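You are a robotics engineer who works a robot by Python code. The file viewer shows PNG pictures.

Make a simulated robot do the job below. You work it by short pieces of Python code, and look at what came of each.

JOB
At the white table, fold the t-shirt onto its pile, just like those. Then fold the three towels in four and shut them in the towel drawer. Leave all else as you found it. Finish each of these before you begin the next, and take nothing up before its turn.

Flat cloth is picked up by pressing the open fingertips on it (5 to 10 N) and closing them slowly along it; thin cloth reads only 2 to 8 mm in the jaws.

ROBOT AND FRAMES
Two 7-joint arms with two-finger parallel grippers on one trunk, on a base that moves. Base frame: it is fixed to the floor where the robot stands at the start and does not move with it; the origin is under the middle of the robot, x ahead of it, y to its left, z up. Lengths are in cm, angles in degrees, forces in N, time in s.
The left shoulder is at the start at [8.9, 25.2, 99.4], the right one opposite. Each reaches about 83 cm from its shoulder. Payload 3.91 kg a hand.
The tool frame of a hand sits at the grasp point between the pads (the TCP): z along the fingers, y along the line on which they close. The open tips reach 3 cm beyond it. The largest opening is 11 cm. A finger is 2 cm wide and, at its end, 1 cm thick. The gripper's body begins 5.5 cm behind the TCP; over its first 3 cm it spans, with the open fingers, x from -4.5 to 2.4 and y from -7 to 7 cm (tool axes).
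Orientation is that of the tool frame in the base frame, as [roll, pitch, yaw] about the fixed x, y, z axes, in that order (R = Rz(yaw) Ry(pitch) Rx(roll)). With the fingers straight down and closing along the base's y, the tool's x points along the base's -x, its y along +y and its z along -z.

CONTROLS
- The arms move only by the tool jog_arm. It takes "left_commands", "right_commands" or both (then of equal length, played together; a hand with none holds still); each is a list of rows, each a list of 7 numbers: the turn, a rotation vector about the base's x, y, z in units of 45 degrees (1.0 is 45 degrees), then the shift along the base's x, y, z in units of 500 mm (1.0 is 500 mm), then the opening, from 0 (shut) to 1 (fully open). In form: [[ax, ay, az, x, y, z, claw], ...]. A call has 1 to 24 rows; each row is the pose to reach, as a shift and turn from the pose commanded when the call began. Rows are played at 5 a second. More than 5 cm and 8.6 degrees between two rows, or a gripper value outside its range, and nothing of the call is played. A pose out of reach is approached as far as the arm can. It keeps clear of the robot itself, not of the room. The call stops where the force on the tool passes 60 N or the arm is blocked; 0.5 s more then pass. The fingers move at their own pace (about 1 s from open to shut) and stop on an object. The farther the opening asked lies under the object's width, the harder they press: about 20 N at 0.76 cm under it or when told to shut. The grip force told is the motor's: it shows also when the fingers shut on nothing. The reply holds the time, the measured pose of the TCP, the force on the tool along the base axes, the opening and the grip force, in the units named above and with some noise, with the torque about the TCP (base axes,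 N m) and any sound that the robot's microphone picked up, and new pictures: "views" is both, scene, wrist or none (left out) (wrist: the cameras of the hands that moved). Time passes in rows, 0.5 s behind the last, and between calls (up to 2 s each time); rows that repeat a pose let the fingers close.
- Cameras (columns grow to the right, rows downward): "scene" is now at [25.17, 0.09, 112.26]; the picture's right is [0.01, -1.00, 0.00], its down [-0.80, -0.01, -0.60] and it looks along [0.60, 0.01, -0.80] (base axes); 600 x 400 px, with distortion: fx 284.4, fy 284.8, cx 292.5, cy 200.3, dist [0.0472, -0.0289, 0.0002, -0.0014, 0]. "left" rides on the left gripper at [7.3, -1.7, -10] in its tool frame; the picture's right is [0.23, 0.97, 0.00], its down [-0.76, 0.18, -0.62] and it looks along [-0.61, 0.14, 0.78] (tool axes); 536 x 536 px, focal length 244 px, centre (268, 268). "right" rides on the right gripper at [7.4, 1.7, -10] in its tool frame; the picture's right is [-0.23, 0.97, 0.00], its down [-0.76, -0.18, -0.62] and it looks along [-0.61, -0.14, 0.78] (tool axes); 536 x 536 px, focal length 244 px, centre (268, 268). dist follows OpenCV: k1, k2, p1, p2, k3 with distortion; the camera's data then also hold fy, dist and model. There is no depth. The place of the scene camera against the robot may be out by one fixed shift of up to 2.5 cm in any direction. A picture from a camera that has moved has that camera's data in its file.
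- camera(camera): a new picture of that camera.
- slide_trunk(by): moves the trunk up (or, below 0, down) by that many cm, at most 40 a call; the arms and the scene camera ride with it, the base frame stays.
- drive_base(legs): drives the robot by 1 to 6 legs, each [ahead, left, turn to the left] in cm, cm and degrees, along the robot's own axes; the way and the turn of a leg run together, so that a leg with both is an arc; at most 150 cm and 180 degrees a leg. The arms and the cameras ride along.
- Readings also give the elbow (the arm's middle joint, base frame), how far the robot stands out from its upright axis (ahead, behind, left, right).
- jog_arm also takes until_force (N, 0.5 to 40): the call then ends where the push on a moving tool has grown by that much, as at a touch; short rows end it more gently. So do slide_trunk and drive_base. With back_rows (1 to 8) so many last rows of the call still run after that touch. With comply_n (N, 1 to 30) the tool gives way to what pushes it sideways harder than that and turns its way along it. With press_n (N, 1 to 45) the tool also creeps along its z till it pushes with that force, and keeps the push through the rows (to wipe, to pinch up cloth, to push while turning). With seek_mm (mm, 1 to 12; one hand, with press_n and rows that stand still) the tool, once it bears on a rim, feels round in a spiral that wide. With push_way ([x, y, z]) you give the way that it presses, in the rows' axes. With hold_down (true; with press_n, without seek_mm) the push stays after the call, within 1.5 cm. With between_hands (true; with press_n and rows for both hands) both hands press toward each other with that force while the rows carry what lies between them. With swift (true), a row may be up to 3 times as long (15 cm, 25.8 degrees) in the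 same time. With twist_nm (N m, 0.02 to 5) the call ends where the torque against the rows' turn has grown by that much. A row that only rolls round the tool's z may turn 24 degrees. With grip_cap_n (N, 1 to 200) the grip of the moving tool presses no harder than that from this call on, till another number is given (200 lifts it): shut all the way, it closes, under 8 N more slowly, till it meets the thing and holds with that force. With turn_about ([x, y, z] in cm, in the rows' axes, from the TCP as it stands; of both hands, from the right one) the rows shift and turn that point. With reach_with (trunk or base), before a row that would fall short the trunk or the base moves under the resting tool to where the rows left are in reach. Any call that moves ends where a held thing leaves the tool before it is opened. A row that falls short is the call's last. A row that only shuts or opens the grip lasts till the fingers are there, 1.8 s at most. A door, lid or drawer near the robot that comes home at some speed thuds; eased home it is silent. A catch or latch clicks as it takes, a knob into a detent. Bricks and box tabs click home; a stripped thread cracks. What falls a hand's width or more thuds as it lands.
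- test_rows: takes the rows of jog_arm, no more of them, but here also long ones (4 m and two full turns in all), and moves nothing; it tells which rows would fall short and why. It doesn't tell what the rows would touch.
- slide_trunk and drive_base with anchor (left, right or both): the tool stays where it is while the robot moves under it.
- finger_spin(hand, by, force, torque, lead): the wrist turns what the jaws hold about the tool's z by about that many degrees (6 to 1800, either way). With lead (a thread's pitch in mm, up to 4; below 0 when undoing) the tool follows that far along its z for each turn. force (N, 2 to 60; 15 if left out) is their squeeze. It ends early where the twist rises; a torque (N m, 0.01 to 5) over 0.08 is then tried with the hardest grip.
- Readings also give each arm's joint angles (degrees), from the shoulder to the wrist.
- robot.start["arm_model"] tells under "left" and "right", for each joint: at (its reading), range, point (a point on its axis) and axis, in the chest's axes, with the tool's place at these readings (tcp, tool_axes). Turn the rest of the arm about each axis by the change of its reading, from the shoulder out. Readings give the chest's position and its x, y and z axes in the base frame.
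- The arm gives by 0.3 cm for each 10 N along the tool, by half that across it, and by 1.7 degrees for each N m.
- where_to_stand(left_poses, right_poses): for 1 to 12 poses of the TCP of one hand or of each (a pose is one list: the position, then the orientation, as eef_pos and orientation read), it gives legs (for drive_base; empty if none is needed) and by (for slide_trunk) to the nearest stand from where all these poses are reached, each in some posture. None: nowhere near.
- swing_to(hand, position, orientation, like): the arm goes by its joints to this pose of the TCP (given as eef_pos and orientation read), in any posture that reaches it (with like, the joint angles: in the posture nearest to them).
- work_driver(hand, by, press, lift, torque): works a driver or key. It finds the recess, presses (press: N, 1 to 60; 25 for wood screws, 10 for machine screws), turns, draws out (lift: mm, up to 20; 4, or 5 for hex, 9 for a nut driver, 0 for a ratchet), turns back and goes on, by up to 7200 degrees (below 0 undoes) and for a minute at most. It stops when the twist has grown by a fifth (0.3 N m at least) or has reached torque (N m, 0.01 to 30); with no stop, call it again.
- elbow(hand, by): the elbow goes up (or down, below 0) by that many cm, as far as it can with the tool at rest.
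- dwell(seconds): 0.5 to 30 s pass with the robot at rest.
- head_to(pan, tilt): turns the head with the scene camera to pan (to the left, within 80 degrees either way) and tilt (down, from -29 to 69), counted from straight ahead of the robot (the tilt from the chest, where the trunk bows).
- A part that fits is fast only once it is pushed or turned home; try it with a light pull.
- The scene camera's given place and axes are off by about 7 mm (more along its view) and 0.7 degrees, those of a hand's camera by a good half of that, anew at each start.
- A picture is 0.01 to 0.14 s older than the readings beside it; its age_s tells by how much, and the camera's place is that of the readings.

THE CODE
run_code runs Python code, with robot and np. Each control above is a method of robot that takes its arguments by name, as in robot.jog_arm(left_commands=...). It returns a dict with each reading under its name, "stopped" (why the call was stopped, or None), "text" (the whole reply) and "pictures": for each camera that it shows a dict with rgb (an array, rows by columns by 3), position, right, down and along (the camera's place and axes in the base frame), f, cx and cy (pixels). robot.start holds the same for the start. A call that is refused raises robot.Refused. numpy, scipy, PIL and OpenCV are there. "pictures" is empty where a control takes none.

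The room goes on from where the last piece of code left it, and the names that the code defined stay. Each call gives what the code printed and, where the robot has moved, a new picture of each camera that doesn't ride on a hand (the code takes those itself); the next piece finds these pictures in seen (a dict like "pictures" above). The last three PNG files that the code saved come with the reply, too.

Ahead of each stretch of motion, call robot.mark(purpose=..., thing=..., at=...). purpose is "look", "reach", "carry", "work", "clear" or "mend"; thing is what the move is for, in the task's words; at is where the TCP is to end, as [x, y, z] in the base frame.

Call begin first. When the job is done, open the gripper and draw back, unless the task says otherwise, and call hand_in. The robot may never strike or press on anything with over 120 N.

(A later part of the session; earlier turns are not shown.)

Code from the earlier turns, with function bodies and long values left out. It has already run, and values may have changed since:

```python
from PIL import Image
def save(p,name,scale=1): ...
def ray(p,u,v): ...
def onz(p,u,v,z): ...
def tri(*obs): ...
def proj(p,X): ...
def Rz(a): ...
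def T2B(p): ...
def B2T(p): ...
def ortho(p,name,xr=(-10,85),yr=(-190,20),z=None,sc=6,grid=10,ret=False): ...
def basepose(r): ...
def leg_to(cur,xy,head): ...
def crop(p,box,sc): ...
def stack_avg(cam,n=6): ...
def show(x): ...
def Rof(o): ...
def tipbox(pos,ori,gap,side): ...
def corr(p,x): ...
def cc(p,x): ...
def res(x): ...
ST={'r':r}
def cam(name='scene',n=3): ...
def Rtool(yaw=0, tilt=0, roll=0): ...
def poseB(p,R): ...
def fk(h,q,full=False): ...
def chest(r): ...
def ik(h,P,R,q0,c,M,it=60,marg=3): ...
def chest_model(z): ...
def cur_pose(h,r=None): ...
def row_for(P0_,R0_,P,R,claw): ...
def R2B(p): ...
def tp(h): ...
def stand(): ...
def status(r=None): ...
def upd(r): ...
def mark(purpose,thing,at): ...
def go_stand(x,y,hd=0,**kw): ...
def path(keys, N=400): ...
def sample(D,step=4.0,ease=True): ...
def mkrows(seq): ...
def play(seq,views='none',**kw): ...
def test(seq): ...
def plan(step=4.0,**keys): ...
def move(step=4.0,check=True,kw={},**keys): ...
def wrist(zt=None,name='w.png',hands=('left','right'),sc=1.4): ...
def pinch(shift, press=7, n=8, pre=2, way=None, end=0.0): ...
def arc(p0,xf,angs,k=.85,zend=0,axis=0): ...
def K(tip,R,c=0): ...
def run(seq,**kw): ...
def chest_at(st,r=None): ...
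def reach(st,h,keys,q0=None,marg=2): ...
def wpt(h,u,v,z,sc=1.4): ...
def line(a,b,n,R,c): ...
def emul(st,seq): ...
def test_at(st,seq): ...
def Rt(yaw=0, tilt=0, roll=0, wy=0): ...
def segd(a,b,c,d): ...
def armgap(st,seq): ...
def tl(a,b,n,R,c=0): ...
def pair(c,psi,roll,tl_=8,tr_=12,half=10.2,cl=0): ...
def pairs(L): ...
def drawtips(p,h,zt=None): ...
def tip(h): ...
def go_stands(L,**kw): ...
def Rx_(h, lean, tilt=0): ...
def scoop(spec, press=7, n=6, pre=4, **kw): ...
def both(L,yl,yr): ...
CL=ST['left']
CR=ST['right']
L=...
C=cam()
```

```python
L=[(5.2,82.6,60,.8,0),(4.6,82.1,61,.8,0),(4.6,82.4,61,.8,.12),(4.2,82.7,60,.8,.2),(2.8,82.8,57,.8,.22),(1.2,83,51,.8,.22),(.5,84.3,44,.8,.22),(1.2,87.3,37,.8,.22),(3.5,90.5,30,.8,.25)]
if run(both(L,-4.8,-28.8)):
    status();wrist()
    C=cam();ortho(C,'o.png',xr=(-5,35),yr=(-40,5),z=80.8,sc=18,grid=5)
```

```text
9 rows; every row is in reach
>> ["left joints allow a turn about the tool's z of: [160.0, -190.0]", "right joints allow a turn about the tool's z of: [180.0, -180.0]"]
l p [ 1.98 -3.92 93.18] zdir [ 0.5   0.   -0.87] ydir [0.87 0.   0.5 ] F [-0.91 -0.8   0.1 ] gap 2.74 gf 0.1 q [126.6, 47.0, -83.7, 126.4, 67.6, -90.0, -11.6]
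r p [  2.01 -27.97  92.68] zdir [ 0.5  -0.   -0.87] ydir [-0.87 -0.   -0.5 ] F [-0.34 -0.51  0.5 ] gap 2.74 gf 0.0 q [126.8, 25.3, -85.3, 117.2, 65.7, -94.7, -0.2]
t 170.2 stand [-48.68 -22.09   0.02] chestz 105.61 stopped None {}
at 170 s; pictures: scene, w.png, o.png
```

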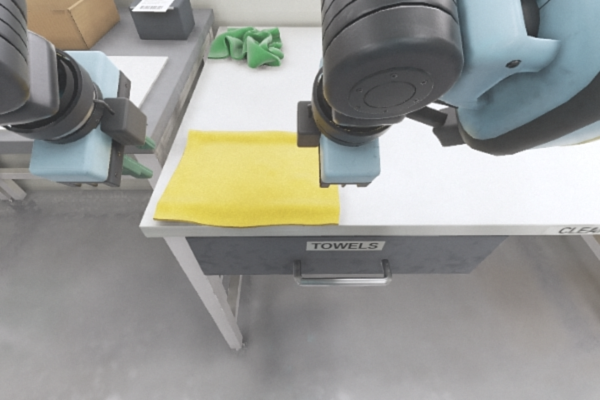

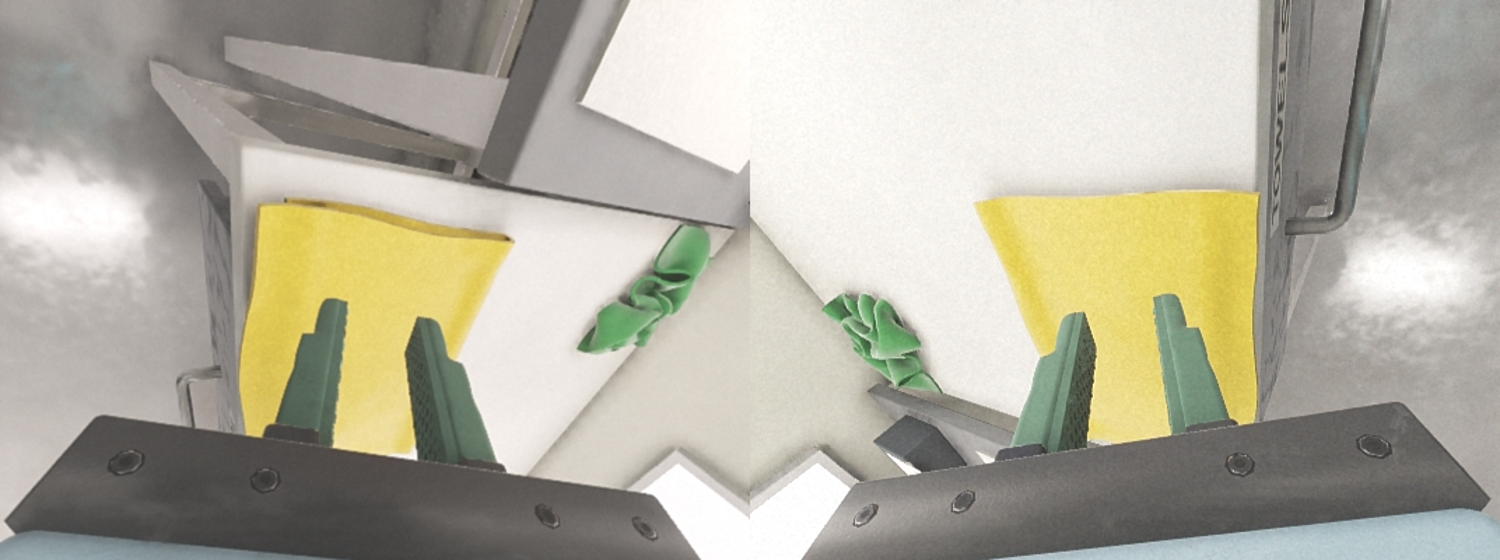

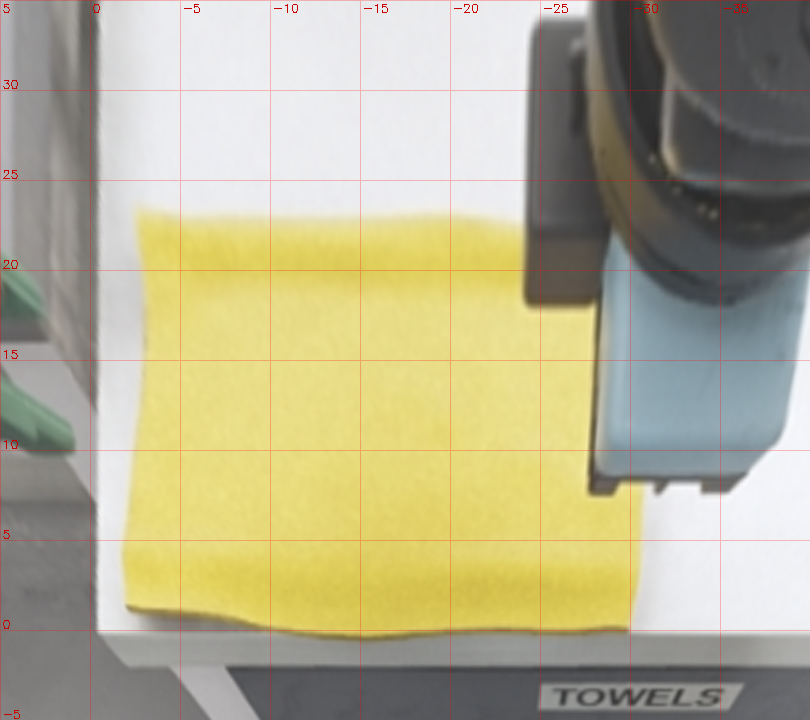

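```python
mark('mend','yellow towel',[17,-7,84])
move(step=3.5,left=[K([11,-6,86],Rx_('left',10),.2),K([14,-7,81.7],Rx_('left',0),.15)],right=[K([11,-27,86],Rx_('right',10),.2),K([14,-25.5,81.2],Rx_('right',0),.15)])
tl_,tr_=tip('left'),tip('right')
seq={'left':[K(tl_,Rx_('left',0),.15)]*4+[K(tl_+[2.1*f,0,0],Rx_('left',0),.15) for f in(.25,.5,.75,1)],'right':[K(tr_,Rx_('right',0),.15)]*4+[K(tr_+[2.7*f,0,0],Rx_('right',0),.15) for f in(.25,.5,.75,1)]}
play(seq,press_n=3,push_way=[0,0,-1.])
status();print(tip('left'),tip('right'));wrist()
C=cam();ortho(C,'o.png',xr=(-5,35),yr=(-40,5),z=80.8,sc=18,grid=5)
```

```text
6 rows; every row is in reach
>> ["left joints allow a turn about the tool's z of: [130.0, -210.0]", "right joints allow a turn about the tool's z of: [210.0, -130.0]"]
>> ["left joints allow a turn about the tool's z of: [120.0, -220.0]", "right joints allow a turn about the tool's z of: [220.0, -120.0]"]
l p [16.14 -7.09 84.  ] zdir [ 0. -0. -1.] ydir [ 1. -0.  0.] F [-0.42 -0.69  2.9 ] gap 1.66 gf 1.3 q [119.6, 19.8, -85.8, 63.1, 85.5, -91.1, -47.0]
r p [ 16.69 -25.53  83.41] zdir [ 0.  0. -1.] ydir [-1.  0. -0.] F [-1.07 -0.18  2.  ] gap 1.51 gf 0.4 q [118.5, 1.5, -83.4, 46.5, 82.1, -91.3, -45.1]
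t 174.9 stand [-48.67 -22.08   0.02] chestz 105.59 stopped None {}
[16.14 -7.09 81.  ] [ 16.7  -25.52  80.41]
at 175 s; pictures: scene, w.png, o.png
```

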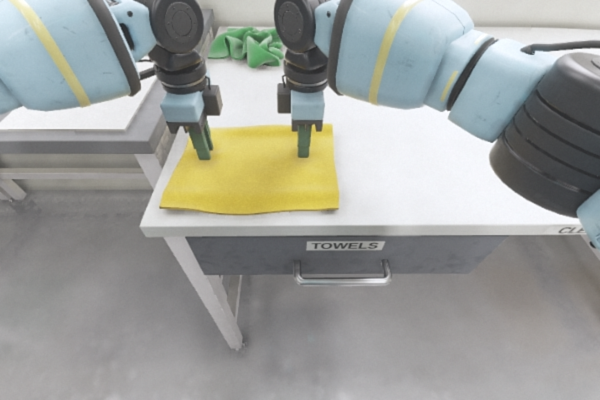

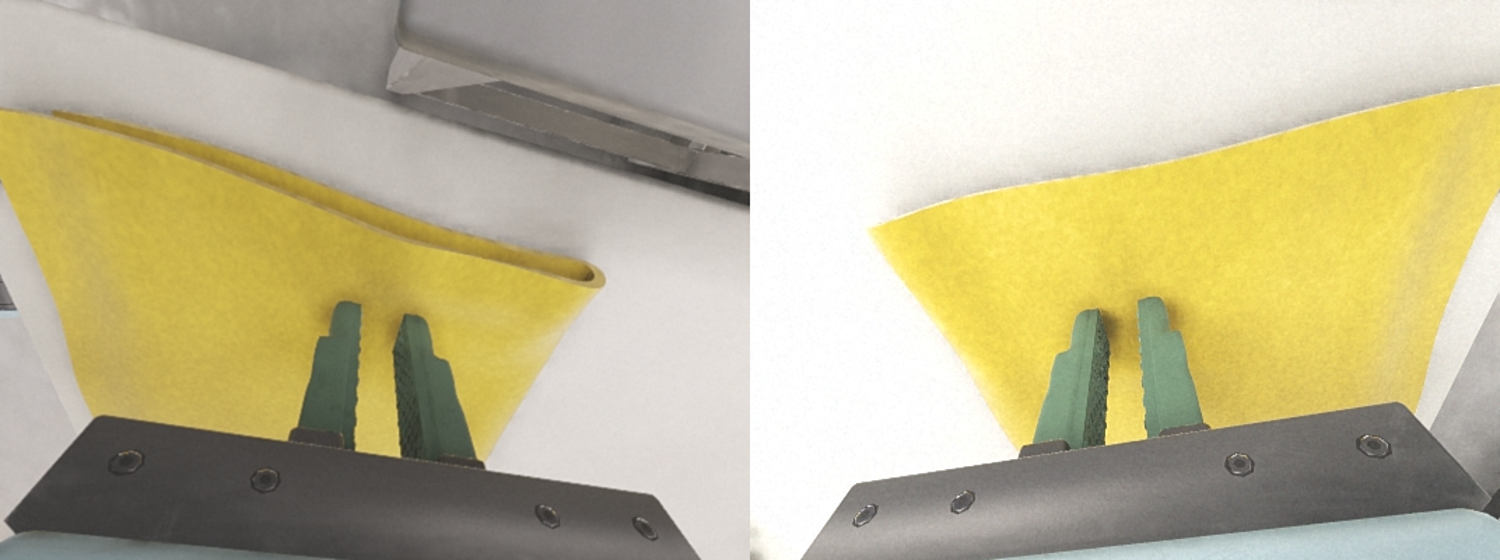

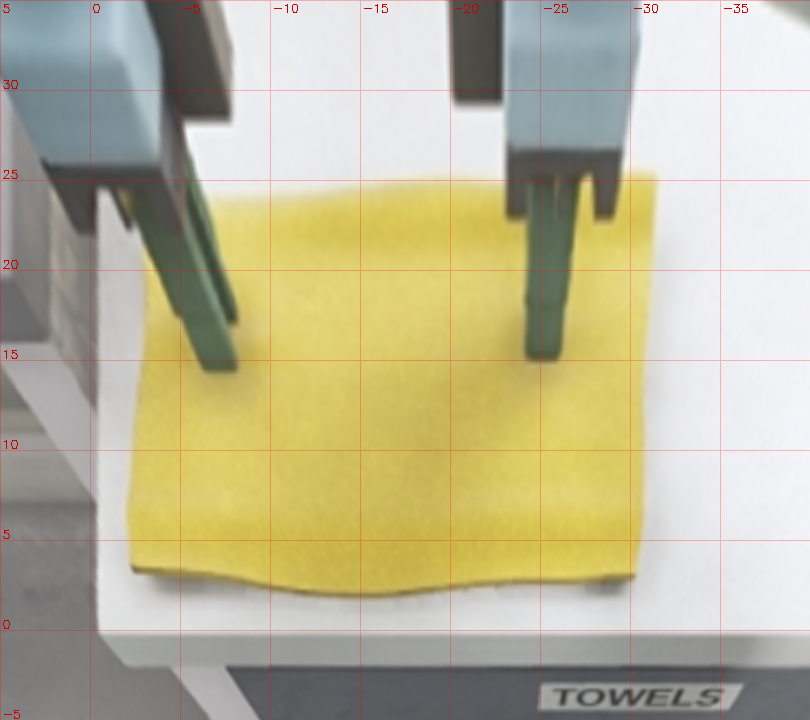

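```python
for hd in(20,30):
  for st0,st1 in(([-38,-20,hd],[-38,-44,hd]),([-34,-24,hd],[-34,-50,hd])):
    s0={'left':[K([7,-3.2,90],Rt(0,18,0)),K([7,-3.2,81],Rt(0,18,-5)),K([7,-7,91],Rt(0,18,15))],'right':[K([21.8,-3.6,90],Rt(0,-6,0)),K([21.8,-3.6,81],Rt(0,-6,-5)),K([21.8,-7,91],Rt(0,-6,15))]}
    s1={'left':[K([7,-24,89],Rt(0,18,20)),K([7,-27,83],Rt(0,18,45)),K([7,-32,85],Rt(0,18,30))],'right':[K([21.8,-24,89],Rt(0,-6,20)),K([21.8,-27,83],Rt(0,-6,45)),K([21.8,-32,85],Rt(0,-6,30))]}
    test_at(st0,s0);test_at(st1,s1);print(armgap(st0,s0),armgap(st1,s1))
```

```text
[-38, -20, 20] every row is in reach
[-38, -44, 20] every row is in reach
[np.float64(16.4), np.float64(16.7), np.float64(16.6)] [np.float64(16.2), np.float64(16.5), np.float64(16.1)]
[-34, -24, 20] every row is in reach
[-34, -50, 20] every row is in reach
[np.float64(16.1), np.float64(16.2), np.float64(16.1)] [np.float64(16.6), np.float64(16.2), np.float64(16.1)]
[-38, -20, 30] every row is in reach
[-38, -44, 30] left hand would fall short: row 2, 3 (row 2: the arm would meet the robot's body; short by 2.0 cm and 6.0 degrees; the last pose is in reach with the trunk moved by 10.0 cm; with reach_with the robot looks for a place from which the rows are in reach)
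[np.float64(15.6), np.float64(15.7), np.float64(16.0)] [np.float64(16.3), np.float64(16.0), np.float64(16.0)]
[-34, -24, 30] every row is in reach
[-34, -50, 30] every row is in reach
[np.float64(16.2), np.float64(16.3), np.float64(16.5)] [np.float64(16.5), np.float64(16.2), np.float64(16.0)]
at 175 s; pictures: scene
```

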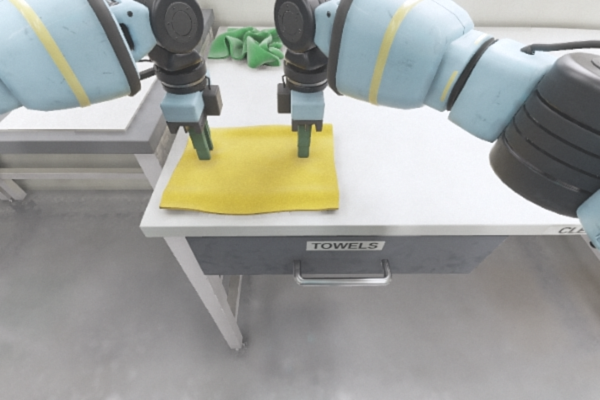

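```python
st0=np.array([-36,-27,20.])
s0={'left':[K([7.2,-3.6,89],Rt(0,18,0),.36),K([7,-3.2,81],Rt(0,18,-5))],'right':[K([21.8,-4,89],Rt(0,-6,0),.36),K([21.8,-3.6,81],Rt(0,-6,-5))]}
test_at(st0,s0)
e=emul(st0,s0)
mark('reach','yellow towel',[6,-3.4,85])
r=move(left=[K(tip('left')+[-1,0,4],Rx_('left',0),.18),e['left'][0]],right=[K(tip('right')+[0,0,4],Rx_('right',0),.18),e['right'][0]])
if r:
    go_stand(*st0)
    move(step=3,left=[K([7.2,-3.5,83],Rt(0,18,-6),.36)],right=[K([21.8,-4,82.6],Rt(0,-6,-6),.36)])
    status();wrist(80.2)
```

```text
[-36. -27.  20.] every row is in reach
17 rows; every row is in reach
>> ["left joints allow a turn about the tool's z of: [240.0, -110.0]", "right joints allow a turn about the tool's z of: [100.0, -230.0]"]
3 rows; right hand would fall short: row 3 (row 3: the arm would meet the robot's body; short by 0.4 cm and 0.0 degrees; the last pose is in reach with the trunk moved by -5.0 cm; with reach_with the robot looks for a place from which the rows are in reach)
NOT RUN
l p [ 7.08 -4.3  91.64] zdir [ 0.3  -0.01 -0.95] ydir [ 0.02  1.   -0.  ] F [ 0.21 -0.75  0.4 ] gap 3.96 gf 0.2 q [122.7, 30.6, -79.6, 118.2, 78.1, -92.0, 66.0]
r p [22.84 -4.99 91.77] zdir [-0.11  0.   -0.99] ydir [0.01 1.   0.  ] F [ 0.53  0.2  -0.4 ] gap 4.07 gf 0.1 q [125.0, -6.2, -77.0, 39.7, 86.8, -101.9, 66.5]
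t 180.3 stand [-35.39 -26.9   19.32] chestz 105.58 stopped None {}
at 180 s; pictures: scene, w.png
```

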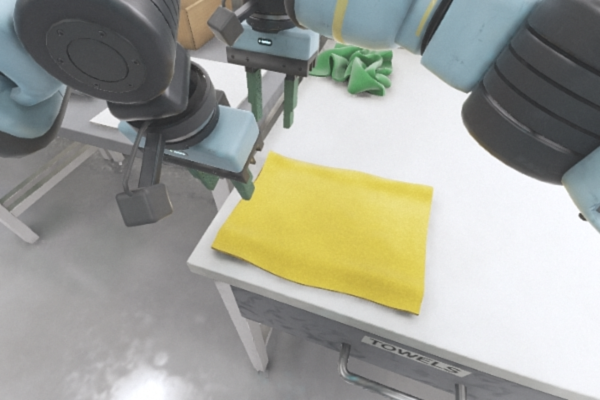

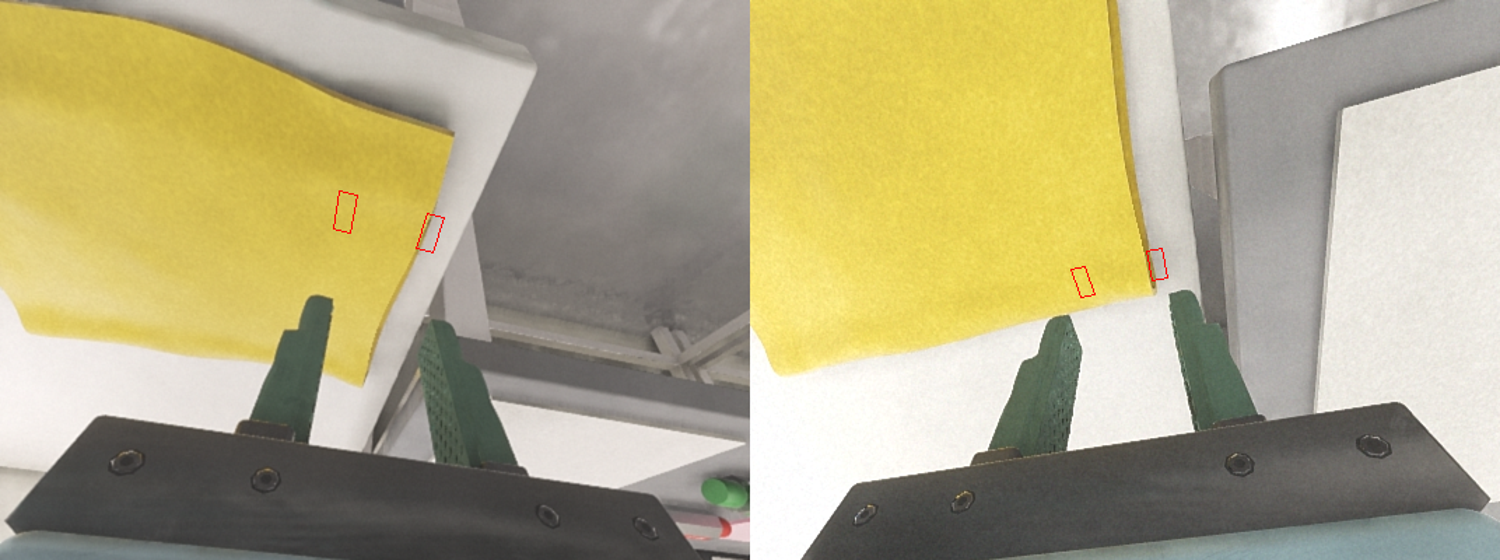

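```python
print(wpt('left',432,218,80.8),wpt('right',1148,250,80.3),wpt('right',1155,293,80.6))
r=move(step=3,left=[K([7.4,-3.8,84],Rt(0,20,-5),.36),K([7.4,-3.8,81.4],Rt(0,20,-7),.36)],right=[K([21.5,-4.6,83.6],Rt(0,0,-4),.36),K([21.5,-4.6,80.9],Rt(0,0,-6),.36)])
if r:
    mark('work','yellow towel',[6.3,-5,83.7])
    scoop({'left':([0,-1.4,0],Rt(0,20,-10)),'right':([0,-1.4,0],Rt(0,0,-8))},press=8)
    status();print(tip('left'),tip('right'));wrist()
```

```text
[ 6.95 -2.13 80.8 ] [21.49 -2.86 80.3 ] [24.25 -2.98 80.6 ]
4 rows; every row is in reach
>> ["left joints allow a turn about the tool's z of: [250.0, -120.0]", "right joints allow a turn about the tool's z of: [100.0, -240.0]"]
>> ["left joints allow a turn about the tool's z of: [250.0, -130.0]", "right joints allow a turn about the tool's z of: [100.0, -240.0]"]
l p [ 6.14 -4.63 83.61] zdir [ 0.35 -0.17 -0.92] ydir [ 0.    0.98 -0.18] F [-0.11  1.7   8.2 ] gap 1.12 gf 20.1 q [109.6, 36.7, -81.3, 122.4, 66.5, -78.4, 67.3]
r p [21.24 -5.5  83.08] zdir [-0.   -0.14 -0.99] ydir [ 0.    0.99 -0.14] F [-1.47  0.88  7.8 ] gap 0.83 gf 11.4 q [117.5, -6.6, -83.0, 46.0, 78.1, -99.1, 71.2]
t 184.8 stand [-35.36 -26.94  19.32] chestz 105.63 stopped None {}
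[ 7.19 -5.14 80.85] [21.23 -5.92 80.11]
at 185 s; pictures: scene, w.png
```

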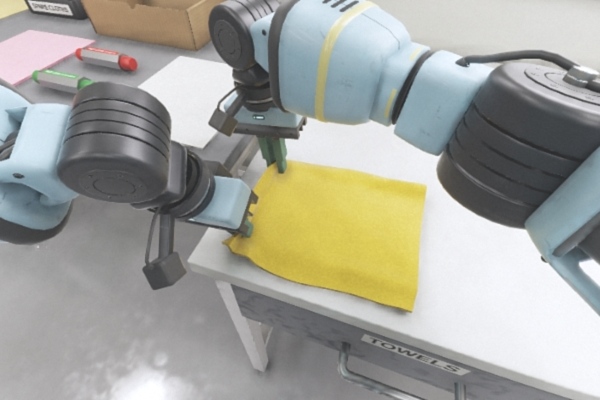

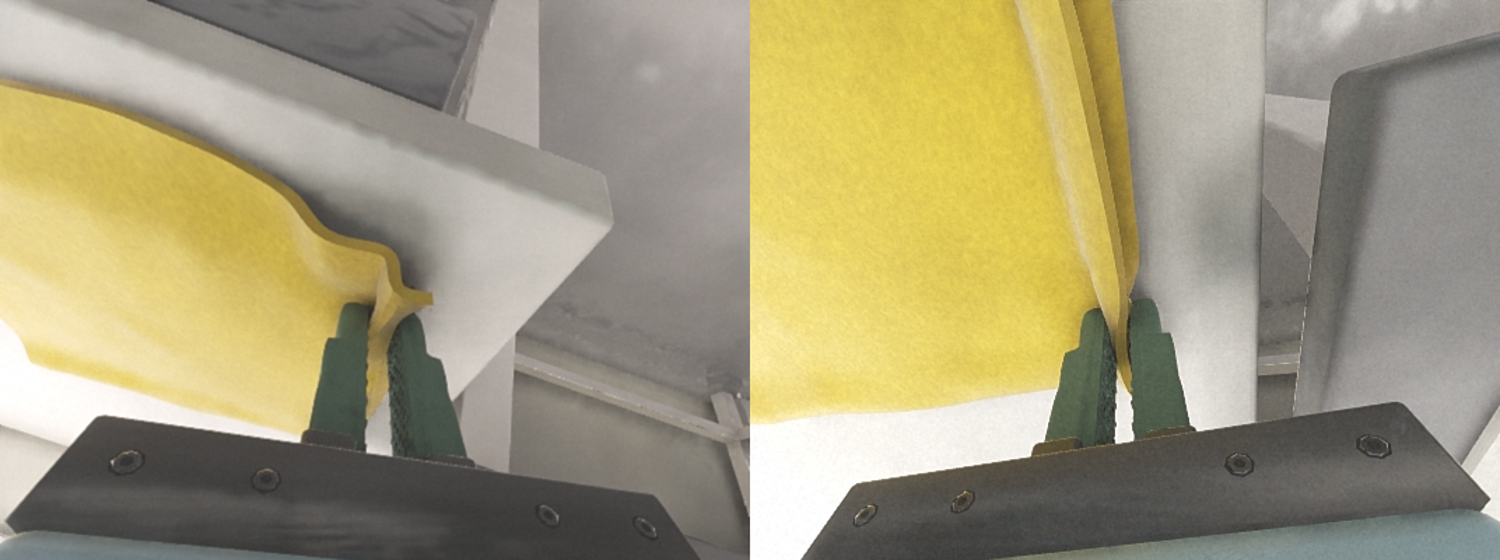

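```python
mark('work','yellow towel',[6,-27,84.5])
st=stand()
for dy in(-14,-16):
  for ln in(45,38):
    test_at(st+[0,dy,0],{'left':[K([7.2,-22,86.5],Rt(0,20,20)),K([7.2,-26.3,82.8],Rt(0,20,ln)),K([7.2,-31,84],Rt(0,20,ln-15))],'right':[K([21.2,-22.5,86],Rt(0,0,20)),K([21.2,-27,82.3],Rt(0,0,ln)),K([21.2,-31.5,83.5],Rt(0,0,ln-15))]})
```

```text
[-35.36 -40.94  19.32] every row is in reach
[-35.36 -40.94  19.32] every row is in reach
[-35.36 -42.94  19.32] every row is in reach
[-35.36 -42.94  19.32] every row is in reach
at 185 s; pictures: scene
```

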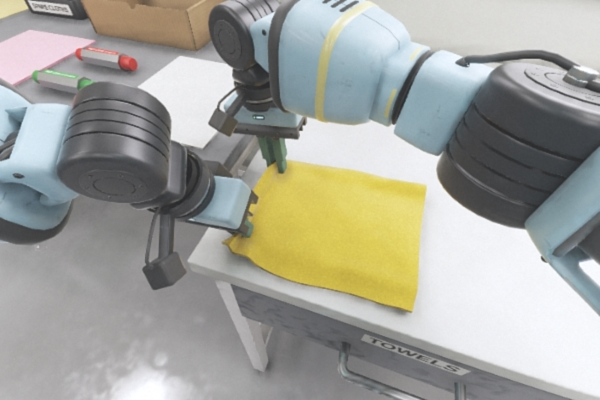

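```python
r=move(step=2.5,left=[K([7.2,-5.6,83.5],Rt(0,20,0)),K([7.2,-7.8,87],Rt(0,20,18))],right=[K([21.2,-6.3,83],Rt(0,0,0)),K([21.2,-8.5,86.4],Rt(0,0,18))])
if r:
    go_stand(st[0],st[1]-14,st[2]);print(tip('left'),tip('right'))
    move(step=2.5,left=[K([7.2,-24.3,85],Rt(0,20,35)),K([7.2,-25.5,83.2],Rt(0,20,46))],right=[K([21.2,-25,84.4],Rt(0,0,35)),K([21.2,-26.2,82.6],Rt(0,0,46))])
    status();wrist()
    C=cam();ortho(C,'o.png',xr=(-5,35),yr=(-40,5),z=81,sc=18,grid=5)
```

```text
7 rows; every row is in reach
>> ["left joints allow a turn about the tool's z of: [250.0, -100.0]", "right joints allow a turn about the tool's z of: [90.0, -250.0]"]
[  7.14 -22.17  86.68] [ 21.25 -22.9   85.99]
7 rows; every row is in reach
>> ["left joints allow a turn about the tool's z of: [0.0, -90.0]", "right joints allow a turn about the tool's z of: [100.0, -240.0]"]
l p [  6.21 -27.48  85.22] zdir [ 0.34  0.67 -0.65] ydir [-0.    0.7   0.72] F [ 0.09 -1.25 -0.4 ] gap 1.12 gf 19.9 q [137.1, -10.5, -112.8, 102.8, 77.0, -107.0, 82.6]
r p [ 21.21 -28.33  84.67] zdir [-0.    0.72 -0.69] ydir [-0.    0.69  0.72] F [0.61 0.38 0.1 ] gap 0.79 gf 9.5 q [94.0, 35.5, -61.4, 98.5, 81.5, -59.0, 71.6]
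t 191.0 stand [-35.43 -41.71  19.42] chestz 105.78 stopped None {}
at 191 s; pictures: scene, w.png, o.png
```

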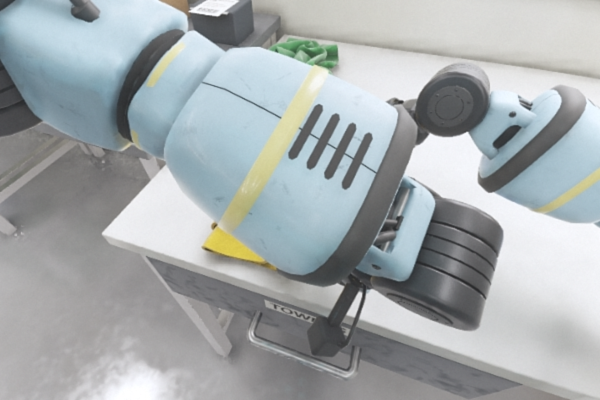

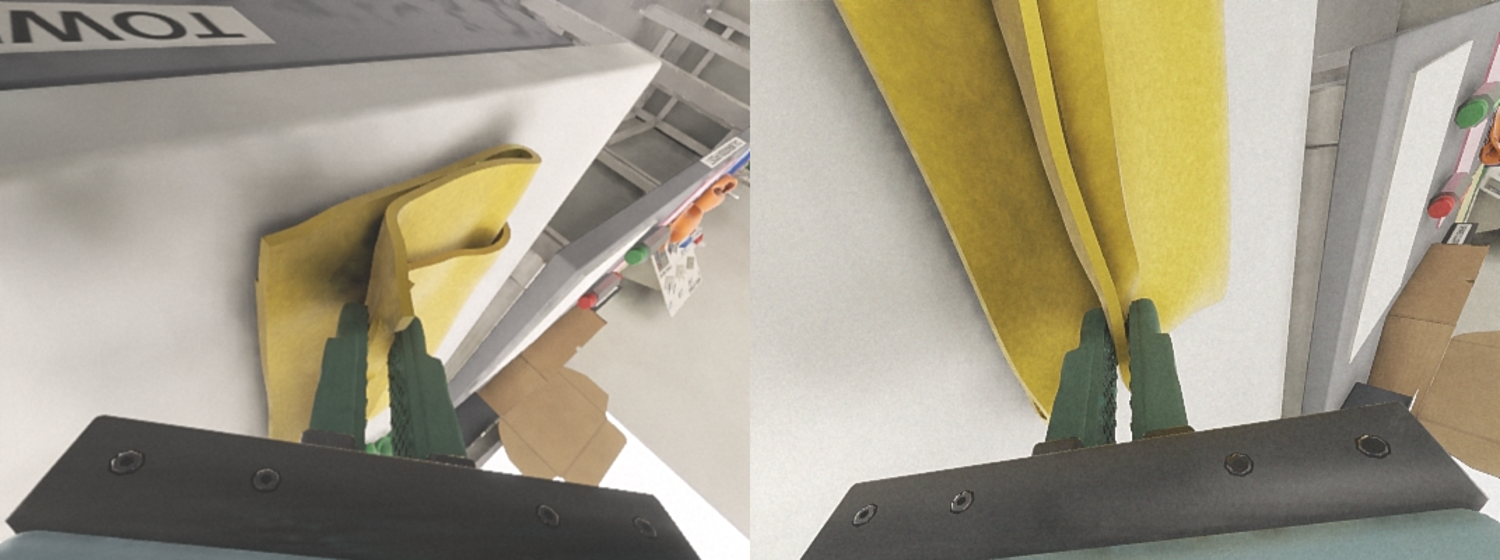

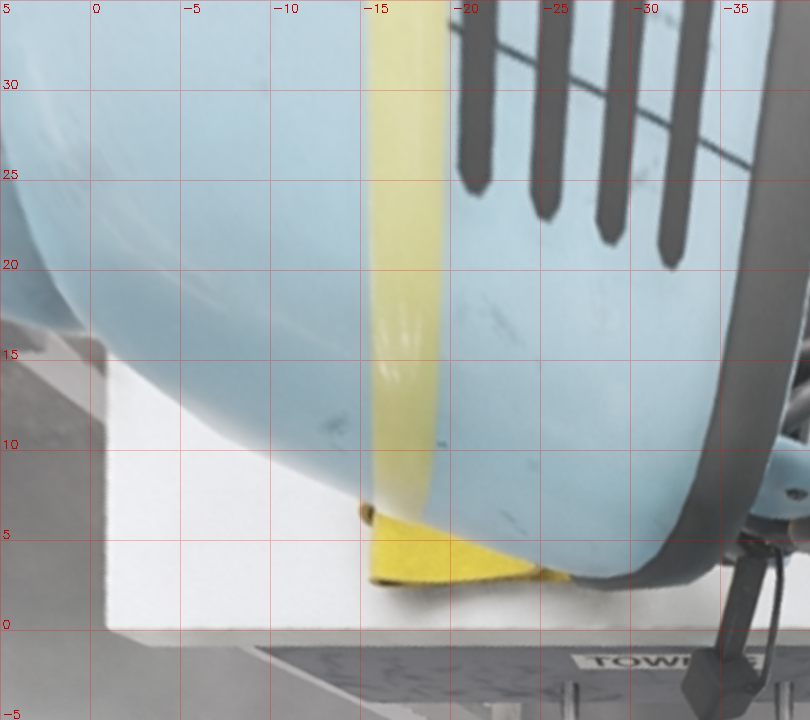

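```python
CL=ST['left']
print(show(tri((C,202,246),(CL,540/1.4,160/1.4))),wpt('left',540,160,81.6),wpt('left',263,238,80.9),wpt('left',505,230,81.6))
print(wpt('right',1047,415,80.5),wpt('right',920,160,80.5),wpt('right',1226,290,81.3),wpt('right',1226,100,81.3))
print(tip('left'),tip('right'))
crop(CL,(170,80,400,300),4).save('a.png')
```

```text
(array([  2.3, -16.2,  82.1]), array([0.03, 0.03])) [  2.75 -14.89  81.6 ] [  2.61 -29.41  80.9 ] [  7.01 -13.86  81.6 ]
[ 24.42 -30.15  80.5 ] [ 13.47 -29.89  80.5 ] [ 25.2  -14.94  81.3 ] [ 14.71 -13.87  81.3 ]
[  7.24 -25.46  83.26] [ 21.2  -26.17  82.59]
at 191 s; pictures: a.png
```

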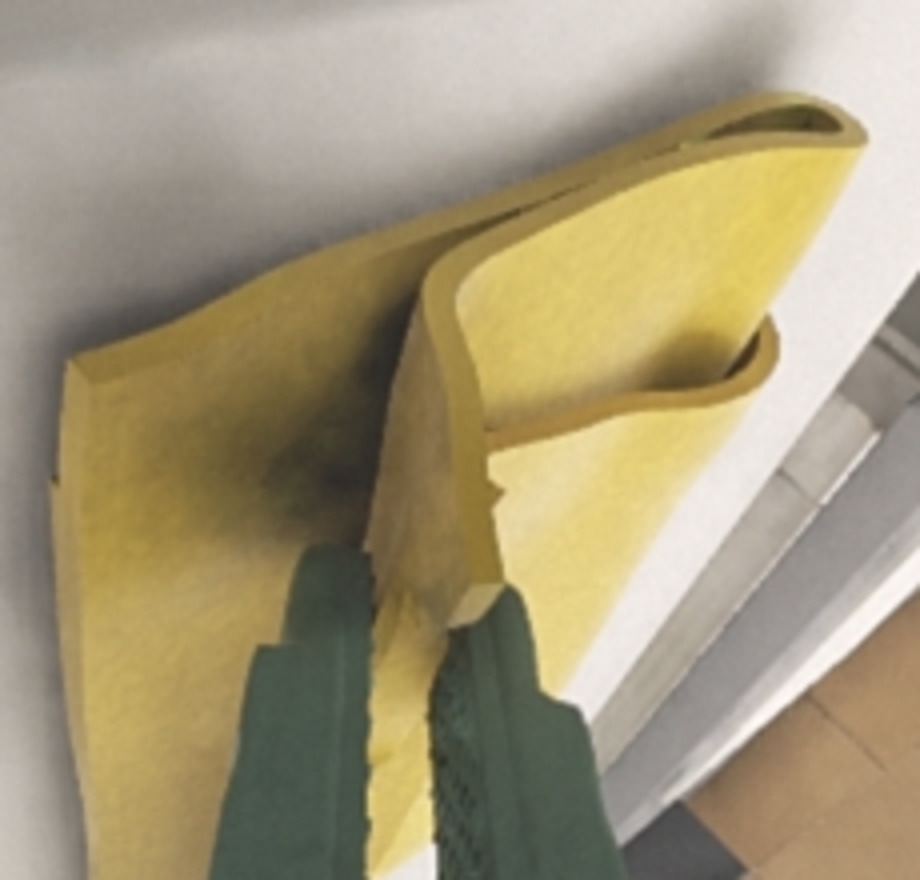

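```python
S=[(-26.3,82.9,46,0),(-26.7,82.9,46,0),(-26.7,83.1,46,.16),(-27.2,83.4,45,.24),(-28.8,83.5,41,.26),(-30.6,83.7,35,.26),(-31.8,85,28,.26),(-31.3,88,21,.26),(-29,91,14,.26)]
seq={'left':[K([7.2,y,z],Rt(0,20,l),c) for y,z,l,c in S],'right':[K([21.2,y-.6,z-.6],Rt(0,0,l),c) for y,z,l,c in S]}
if run(seq):
    status();wrist()
    C=cam();ortho(C,'o.png',xr=(-5,35),yr=(-40,5),z=81.5,sc=18,grid=5)
```

```text
9 rows; every row is in reach
>> ["left joints allow a turn about the tool's z of: [250.0, -90.0]", "right joints allow a turn about the tool's z of: [90.0, -250.0]"]
l p [  6.09 -29.69  93.61] zdir [ 0.34  0.23 -0.91] ydir [0.01 0.97 0.25] F [-0.28 -0.86  0.  ] gap 2.92 gf 0.1 q [137.3, 6.0, -91.0, 111.0, 81.9, -97.2, 81.5]
r p [ 21.12 -30.22  93.26] zdir [ 0.    0.24 -0.97] ydir [0.   0.97 0.24] F [ 0.27 -0.12 -0.1 ] gap 2.95 gf 0.1 q [116.8, 25.3, -68.3, 89.3, 85.5, -94.8, 81.7]
t 194.4 stand [-35.43 -41.71  19.42] chestz 105.63 stopped None {}
at 194 s; pictures: scene, w.png, o.png
```

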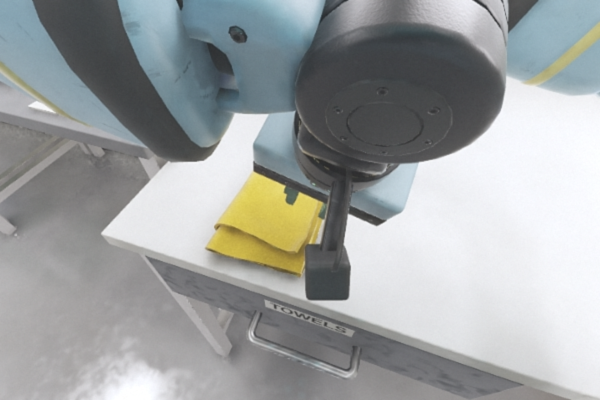

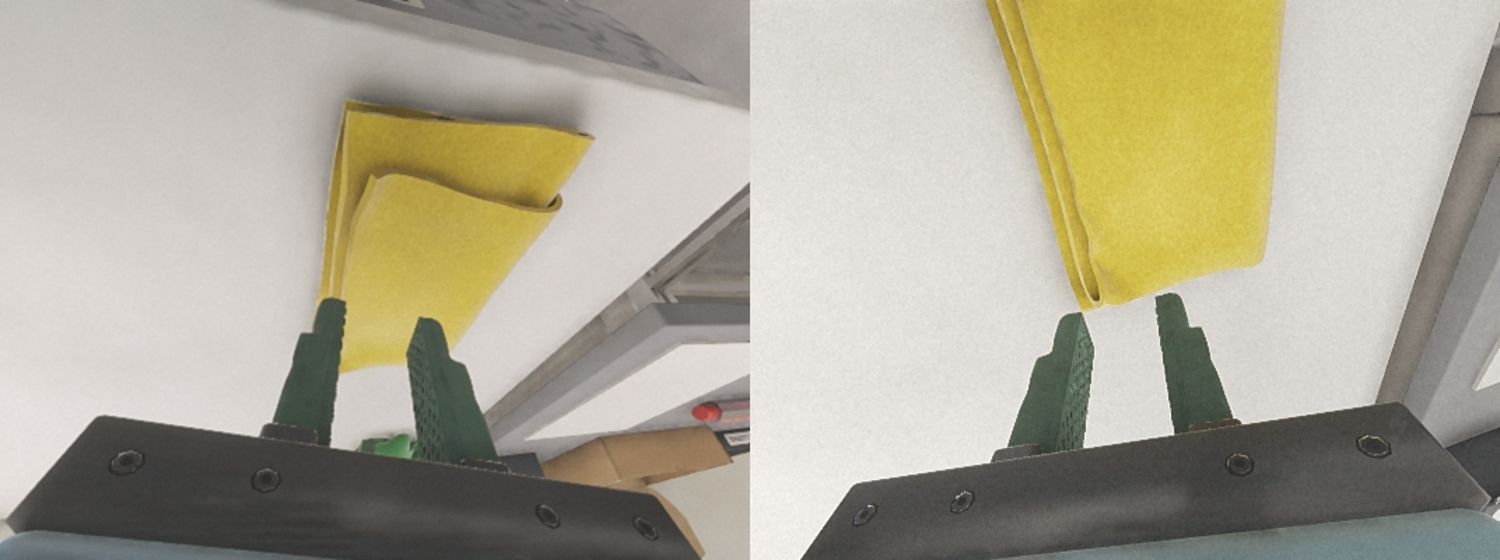

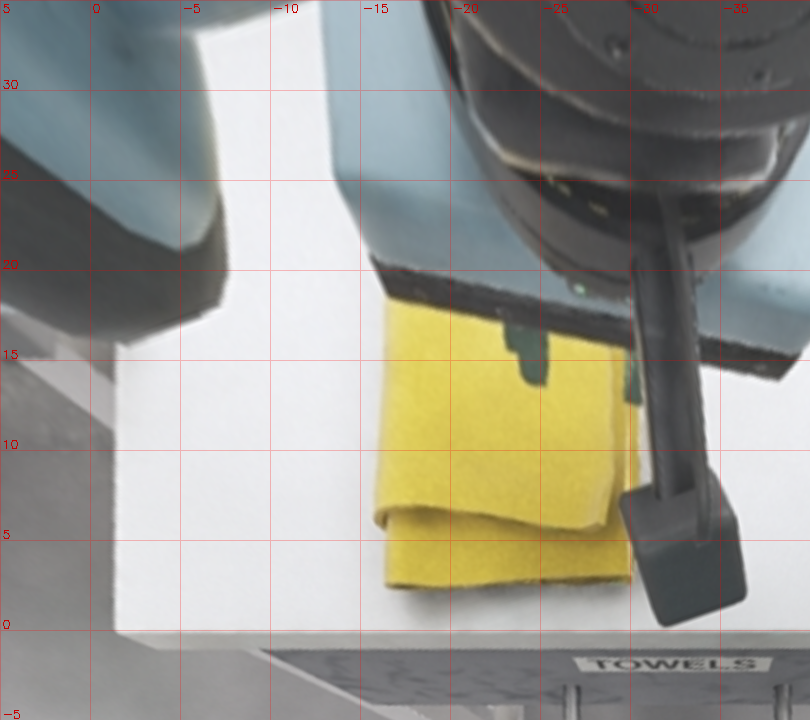

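```python
st0=np.array([-15.5,-35,14.])
s0={'left':[K([56,-1,94],Rt(5,12,0),.4)],'right':[K([52,-22,94],Rt(10,12,0),.4)]}
test_at(st0,s0)
e=emul(st0,s0)
mark('reach','green towel',[55,-1,97])
r=move(left=e['left'],right=e['right'])
if r:
    go_stand(*st0);status()
    C=cam(n=4);CL=cam('left',3);CR=cam('right',3)
    Image.fromarray(np.hstack([CL['rgb'][:400],CR['rgb'][:400]])).resize((1715,640),Image.BICUBIC).save('w.png')
    save(C,'s.png',2)
```

```text
[-15.5 -35.   14. ] left hand would fall short: row 1 (row 1: the arm is stretched; short by 2.9 cm and 2.0 degrees; no clear posture reaches the last pose from here; it does with the base 10.0 cm ahead and 0.0 to the left; it does with the tool turned by [17.0, -25.0, 0.0] degrees about the base axes; with reach_with the robot looks for a place fr
11 rows; left hand would fall short: row 10, 11 (row 10: the arm is stretched; short by 1.4 cm and 1.0 degrees; no clear posture reaches the last pose from here; it does with the base 10.0 cm ahead and 0.0 to the left; it does with the tool turned by [17.0, -25.0, 0.0] degrees about the base axes; with reach_with the robot looks for a place from which the rows are in reach)
NOT RUN
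at 194 s; pictures: scene
```

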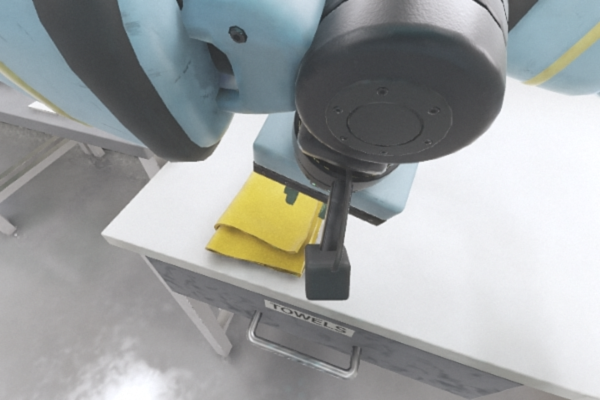

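```python
st0=np.array([-14.5,-33,5.])
s0={'left':[K([56,-2.5,94],Rt(5,20,0),.4)],'right':[K([54,-23,94],Rt(5,22,0),.4)]}
test_at(st0,s0)
e=emul(st0,s0)
mark('reach','green towel',[55,-2.5,97])
r=move(left=e['left'],right=e['right'])
if r:
    go_stand(*st0);status()
    C=cam(n=4);CL=cam('left',3);CR=cam('right',3)
    Image.fromarray(np.hstack([CL['rgb'][:400],CR['rgb'][:400]])).resize((1715,640),Image.BICUBIC).save('w.png')
    save(C,'s.png',2)
```

```text
[-14.5 -33.    5. ] every row is in reach
11 rows; every row is in reach
>> ["left joints allow a turn about the tool's z of: [200.0, -140.0]", "right joints allow a turn about the tool's z of: [120.0, -220.0]"]
l p [55.06 -3.04 96.93] zdir [ 0.34  0.03 -0.94] ydir [-0.08  1.    0.  ] F [-0.73 -0.88  0.2 ] gap 4.39 gf 0.0 q [131.6, 27.1, -86.9, 59.7, 82.2, -83.2, 32.6]
r p [ 52.87 -23.56  96.85] zdir [ 0.37  0.03 -0.93] ydir [-0.08  1.   -0.  ] F [-0.21 -0.46  0.3 ] gap 4.28 gf 0.0 q [128.5, -6.2, -78.2, 46.7, 68.9, -88.4, 51.4]
t 200.0 stand [-14.71 -32.99   4.62] chestz 105.79 stopped None {}
at 200 s; pictures: scene, w.png, s.png
```

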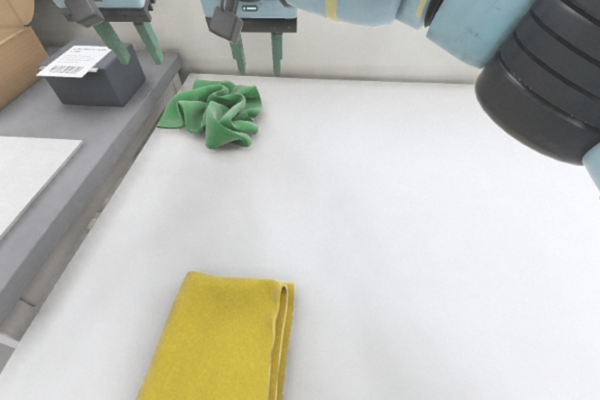

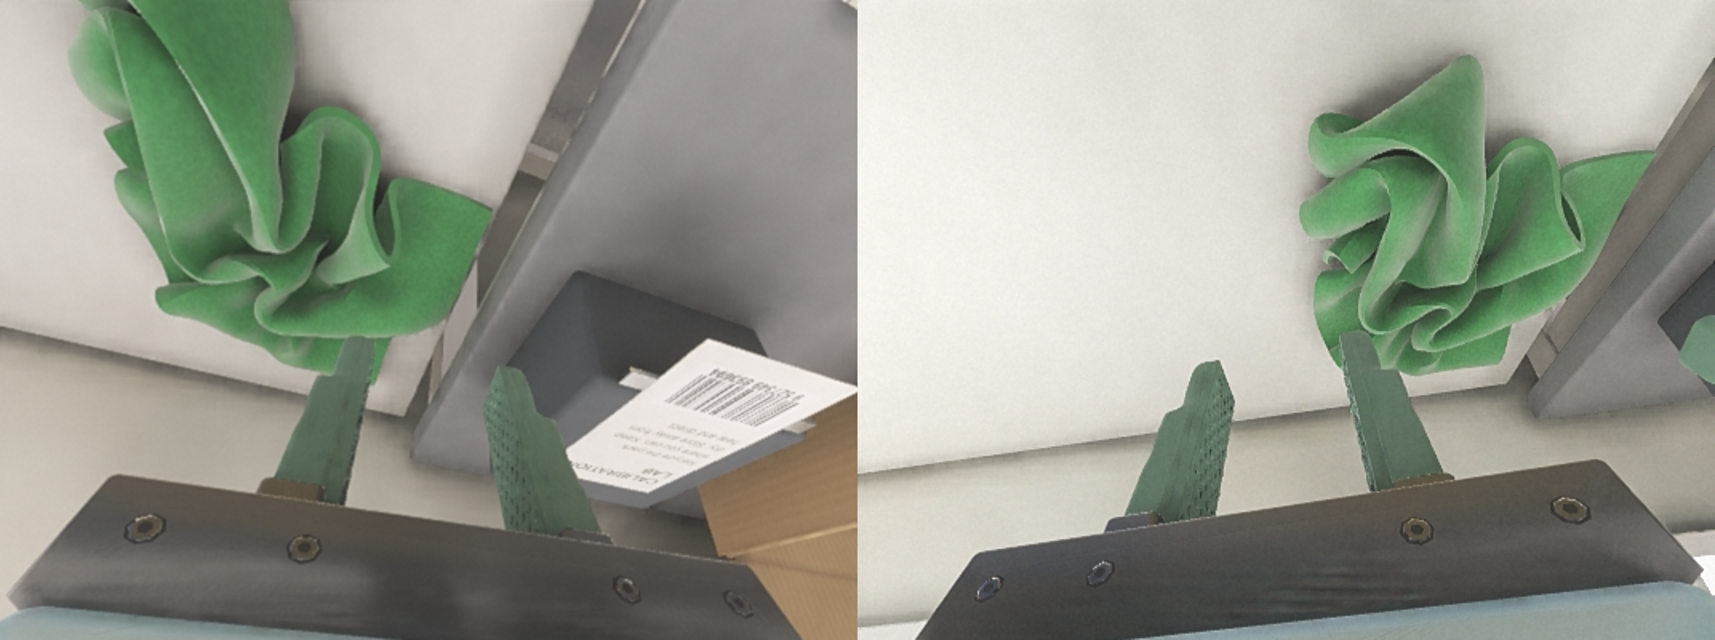

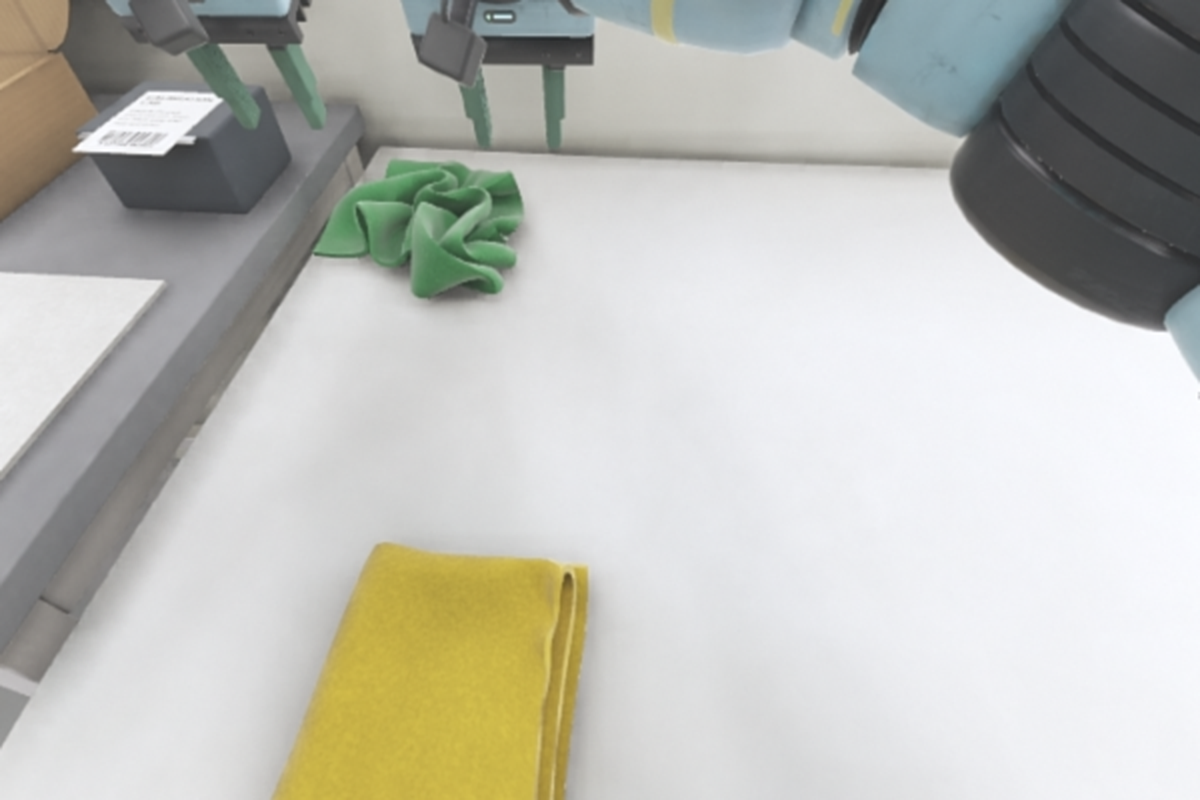

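```python
k=1715/1072
print('A',show(tri((C,314/2,253/2),(CL,493/k,209/k))))
print('edge bend',show(tri((C,365/2,255/2),(CL,398/k,178/k))))
print('B',show(tri((C,391/2,160/2),(CR,1503/k-536,360/k))))
print('tip near',show(tri((C,420/2,296/2),(CR,1470/k-536,56/k))))
a=crop(CL,(200,60,340,220),6);b=crop(CR,(260,20,520,250),4)
W=Image.new('RGB',(1880,960));W.paste(a,(0,0));W.paste(b,(840,0));W.save('a.png')
for ln in(4,8,12):
    test({'left':[K([57.2,-2.4,84],Rx_('left',ln),.36),K([57.2,-2.4,80.6],Rx_('left',ln),.36),K([58.6,-2.4,80.6],Rx_('left',ln),.36)]})
```

```text
A (array([56.3, -0.4, 80.4]), array([0.15, 0.15]))
edge bend (array([56.2, -5.9, 80.6]), array([0.01, 0.01]))
B (array([71.1, -4.8, 82.9]), array([0.07, 0.07]))
tip near (array([ 49.8, -13. ,  81.2]), array([0.22, 0.22]))
3 rows; left hand would fall short: row 1, 2, 3 (row 1: the arm is stretched; short by 0.5 cm and 4.0 degrees; the last pose is in reach with the trunk moved by -15.0 cm; with reach_with the robot looks for a place from which the rows are in reach)
3 rows; left hand would fall short: row 3 (row 3: the arm is stretched; short by 0.4 cm and 0.0 degrees; the last pose is in reach with the trunk moved by -5.0 cm; with reach_with the robot looks for a place from which the rows are in reach)
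3 rows; every row is in reach
at 200 s; pictures: scene, a.png
```

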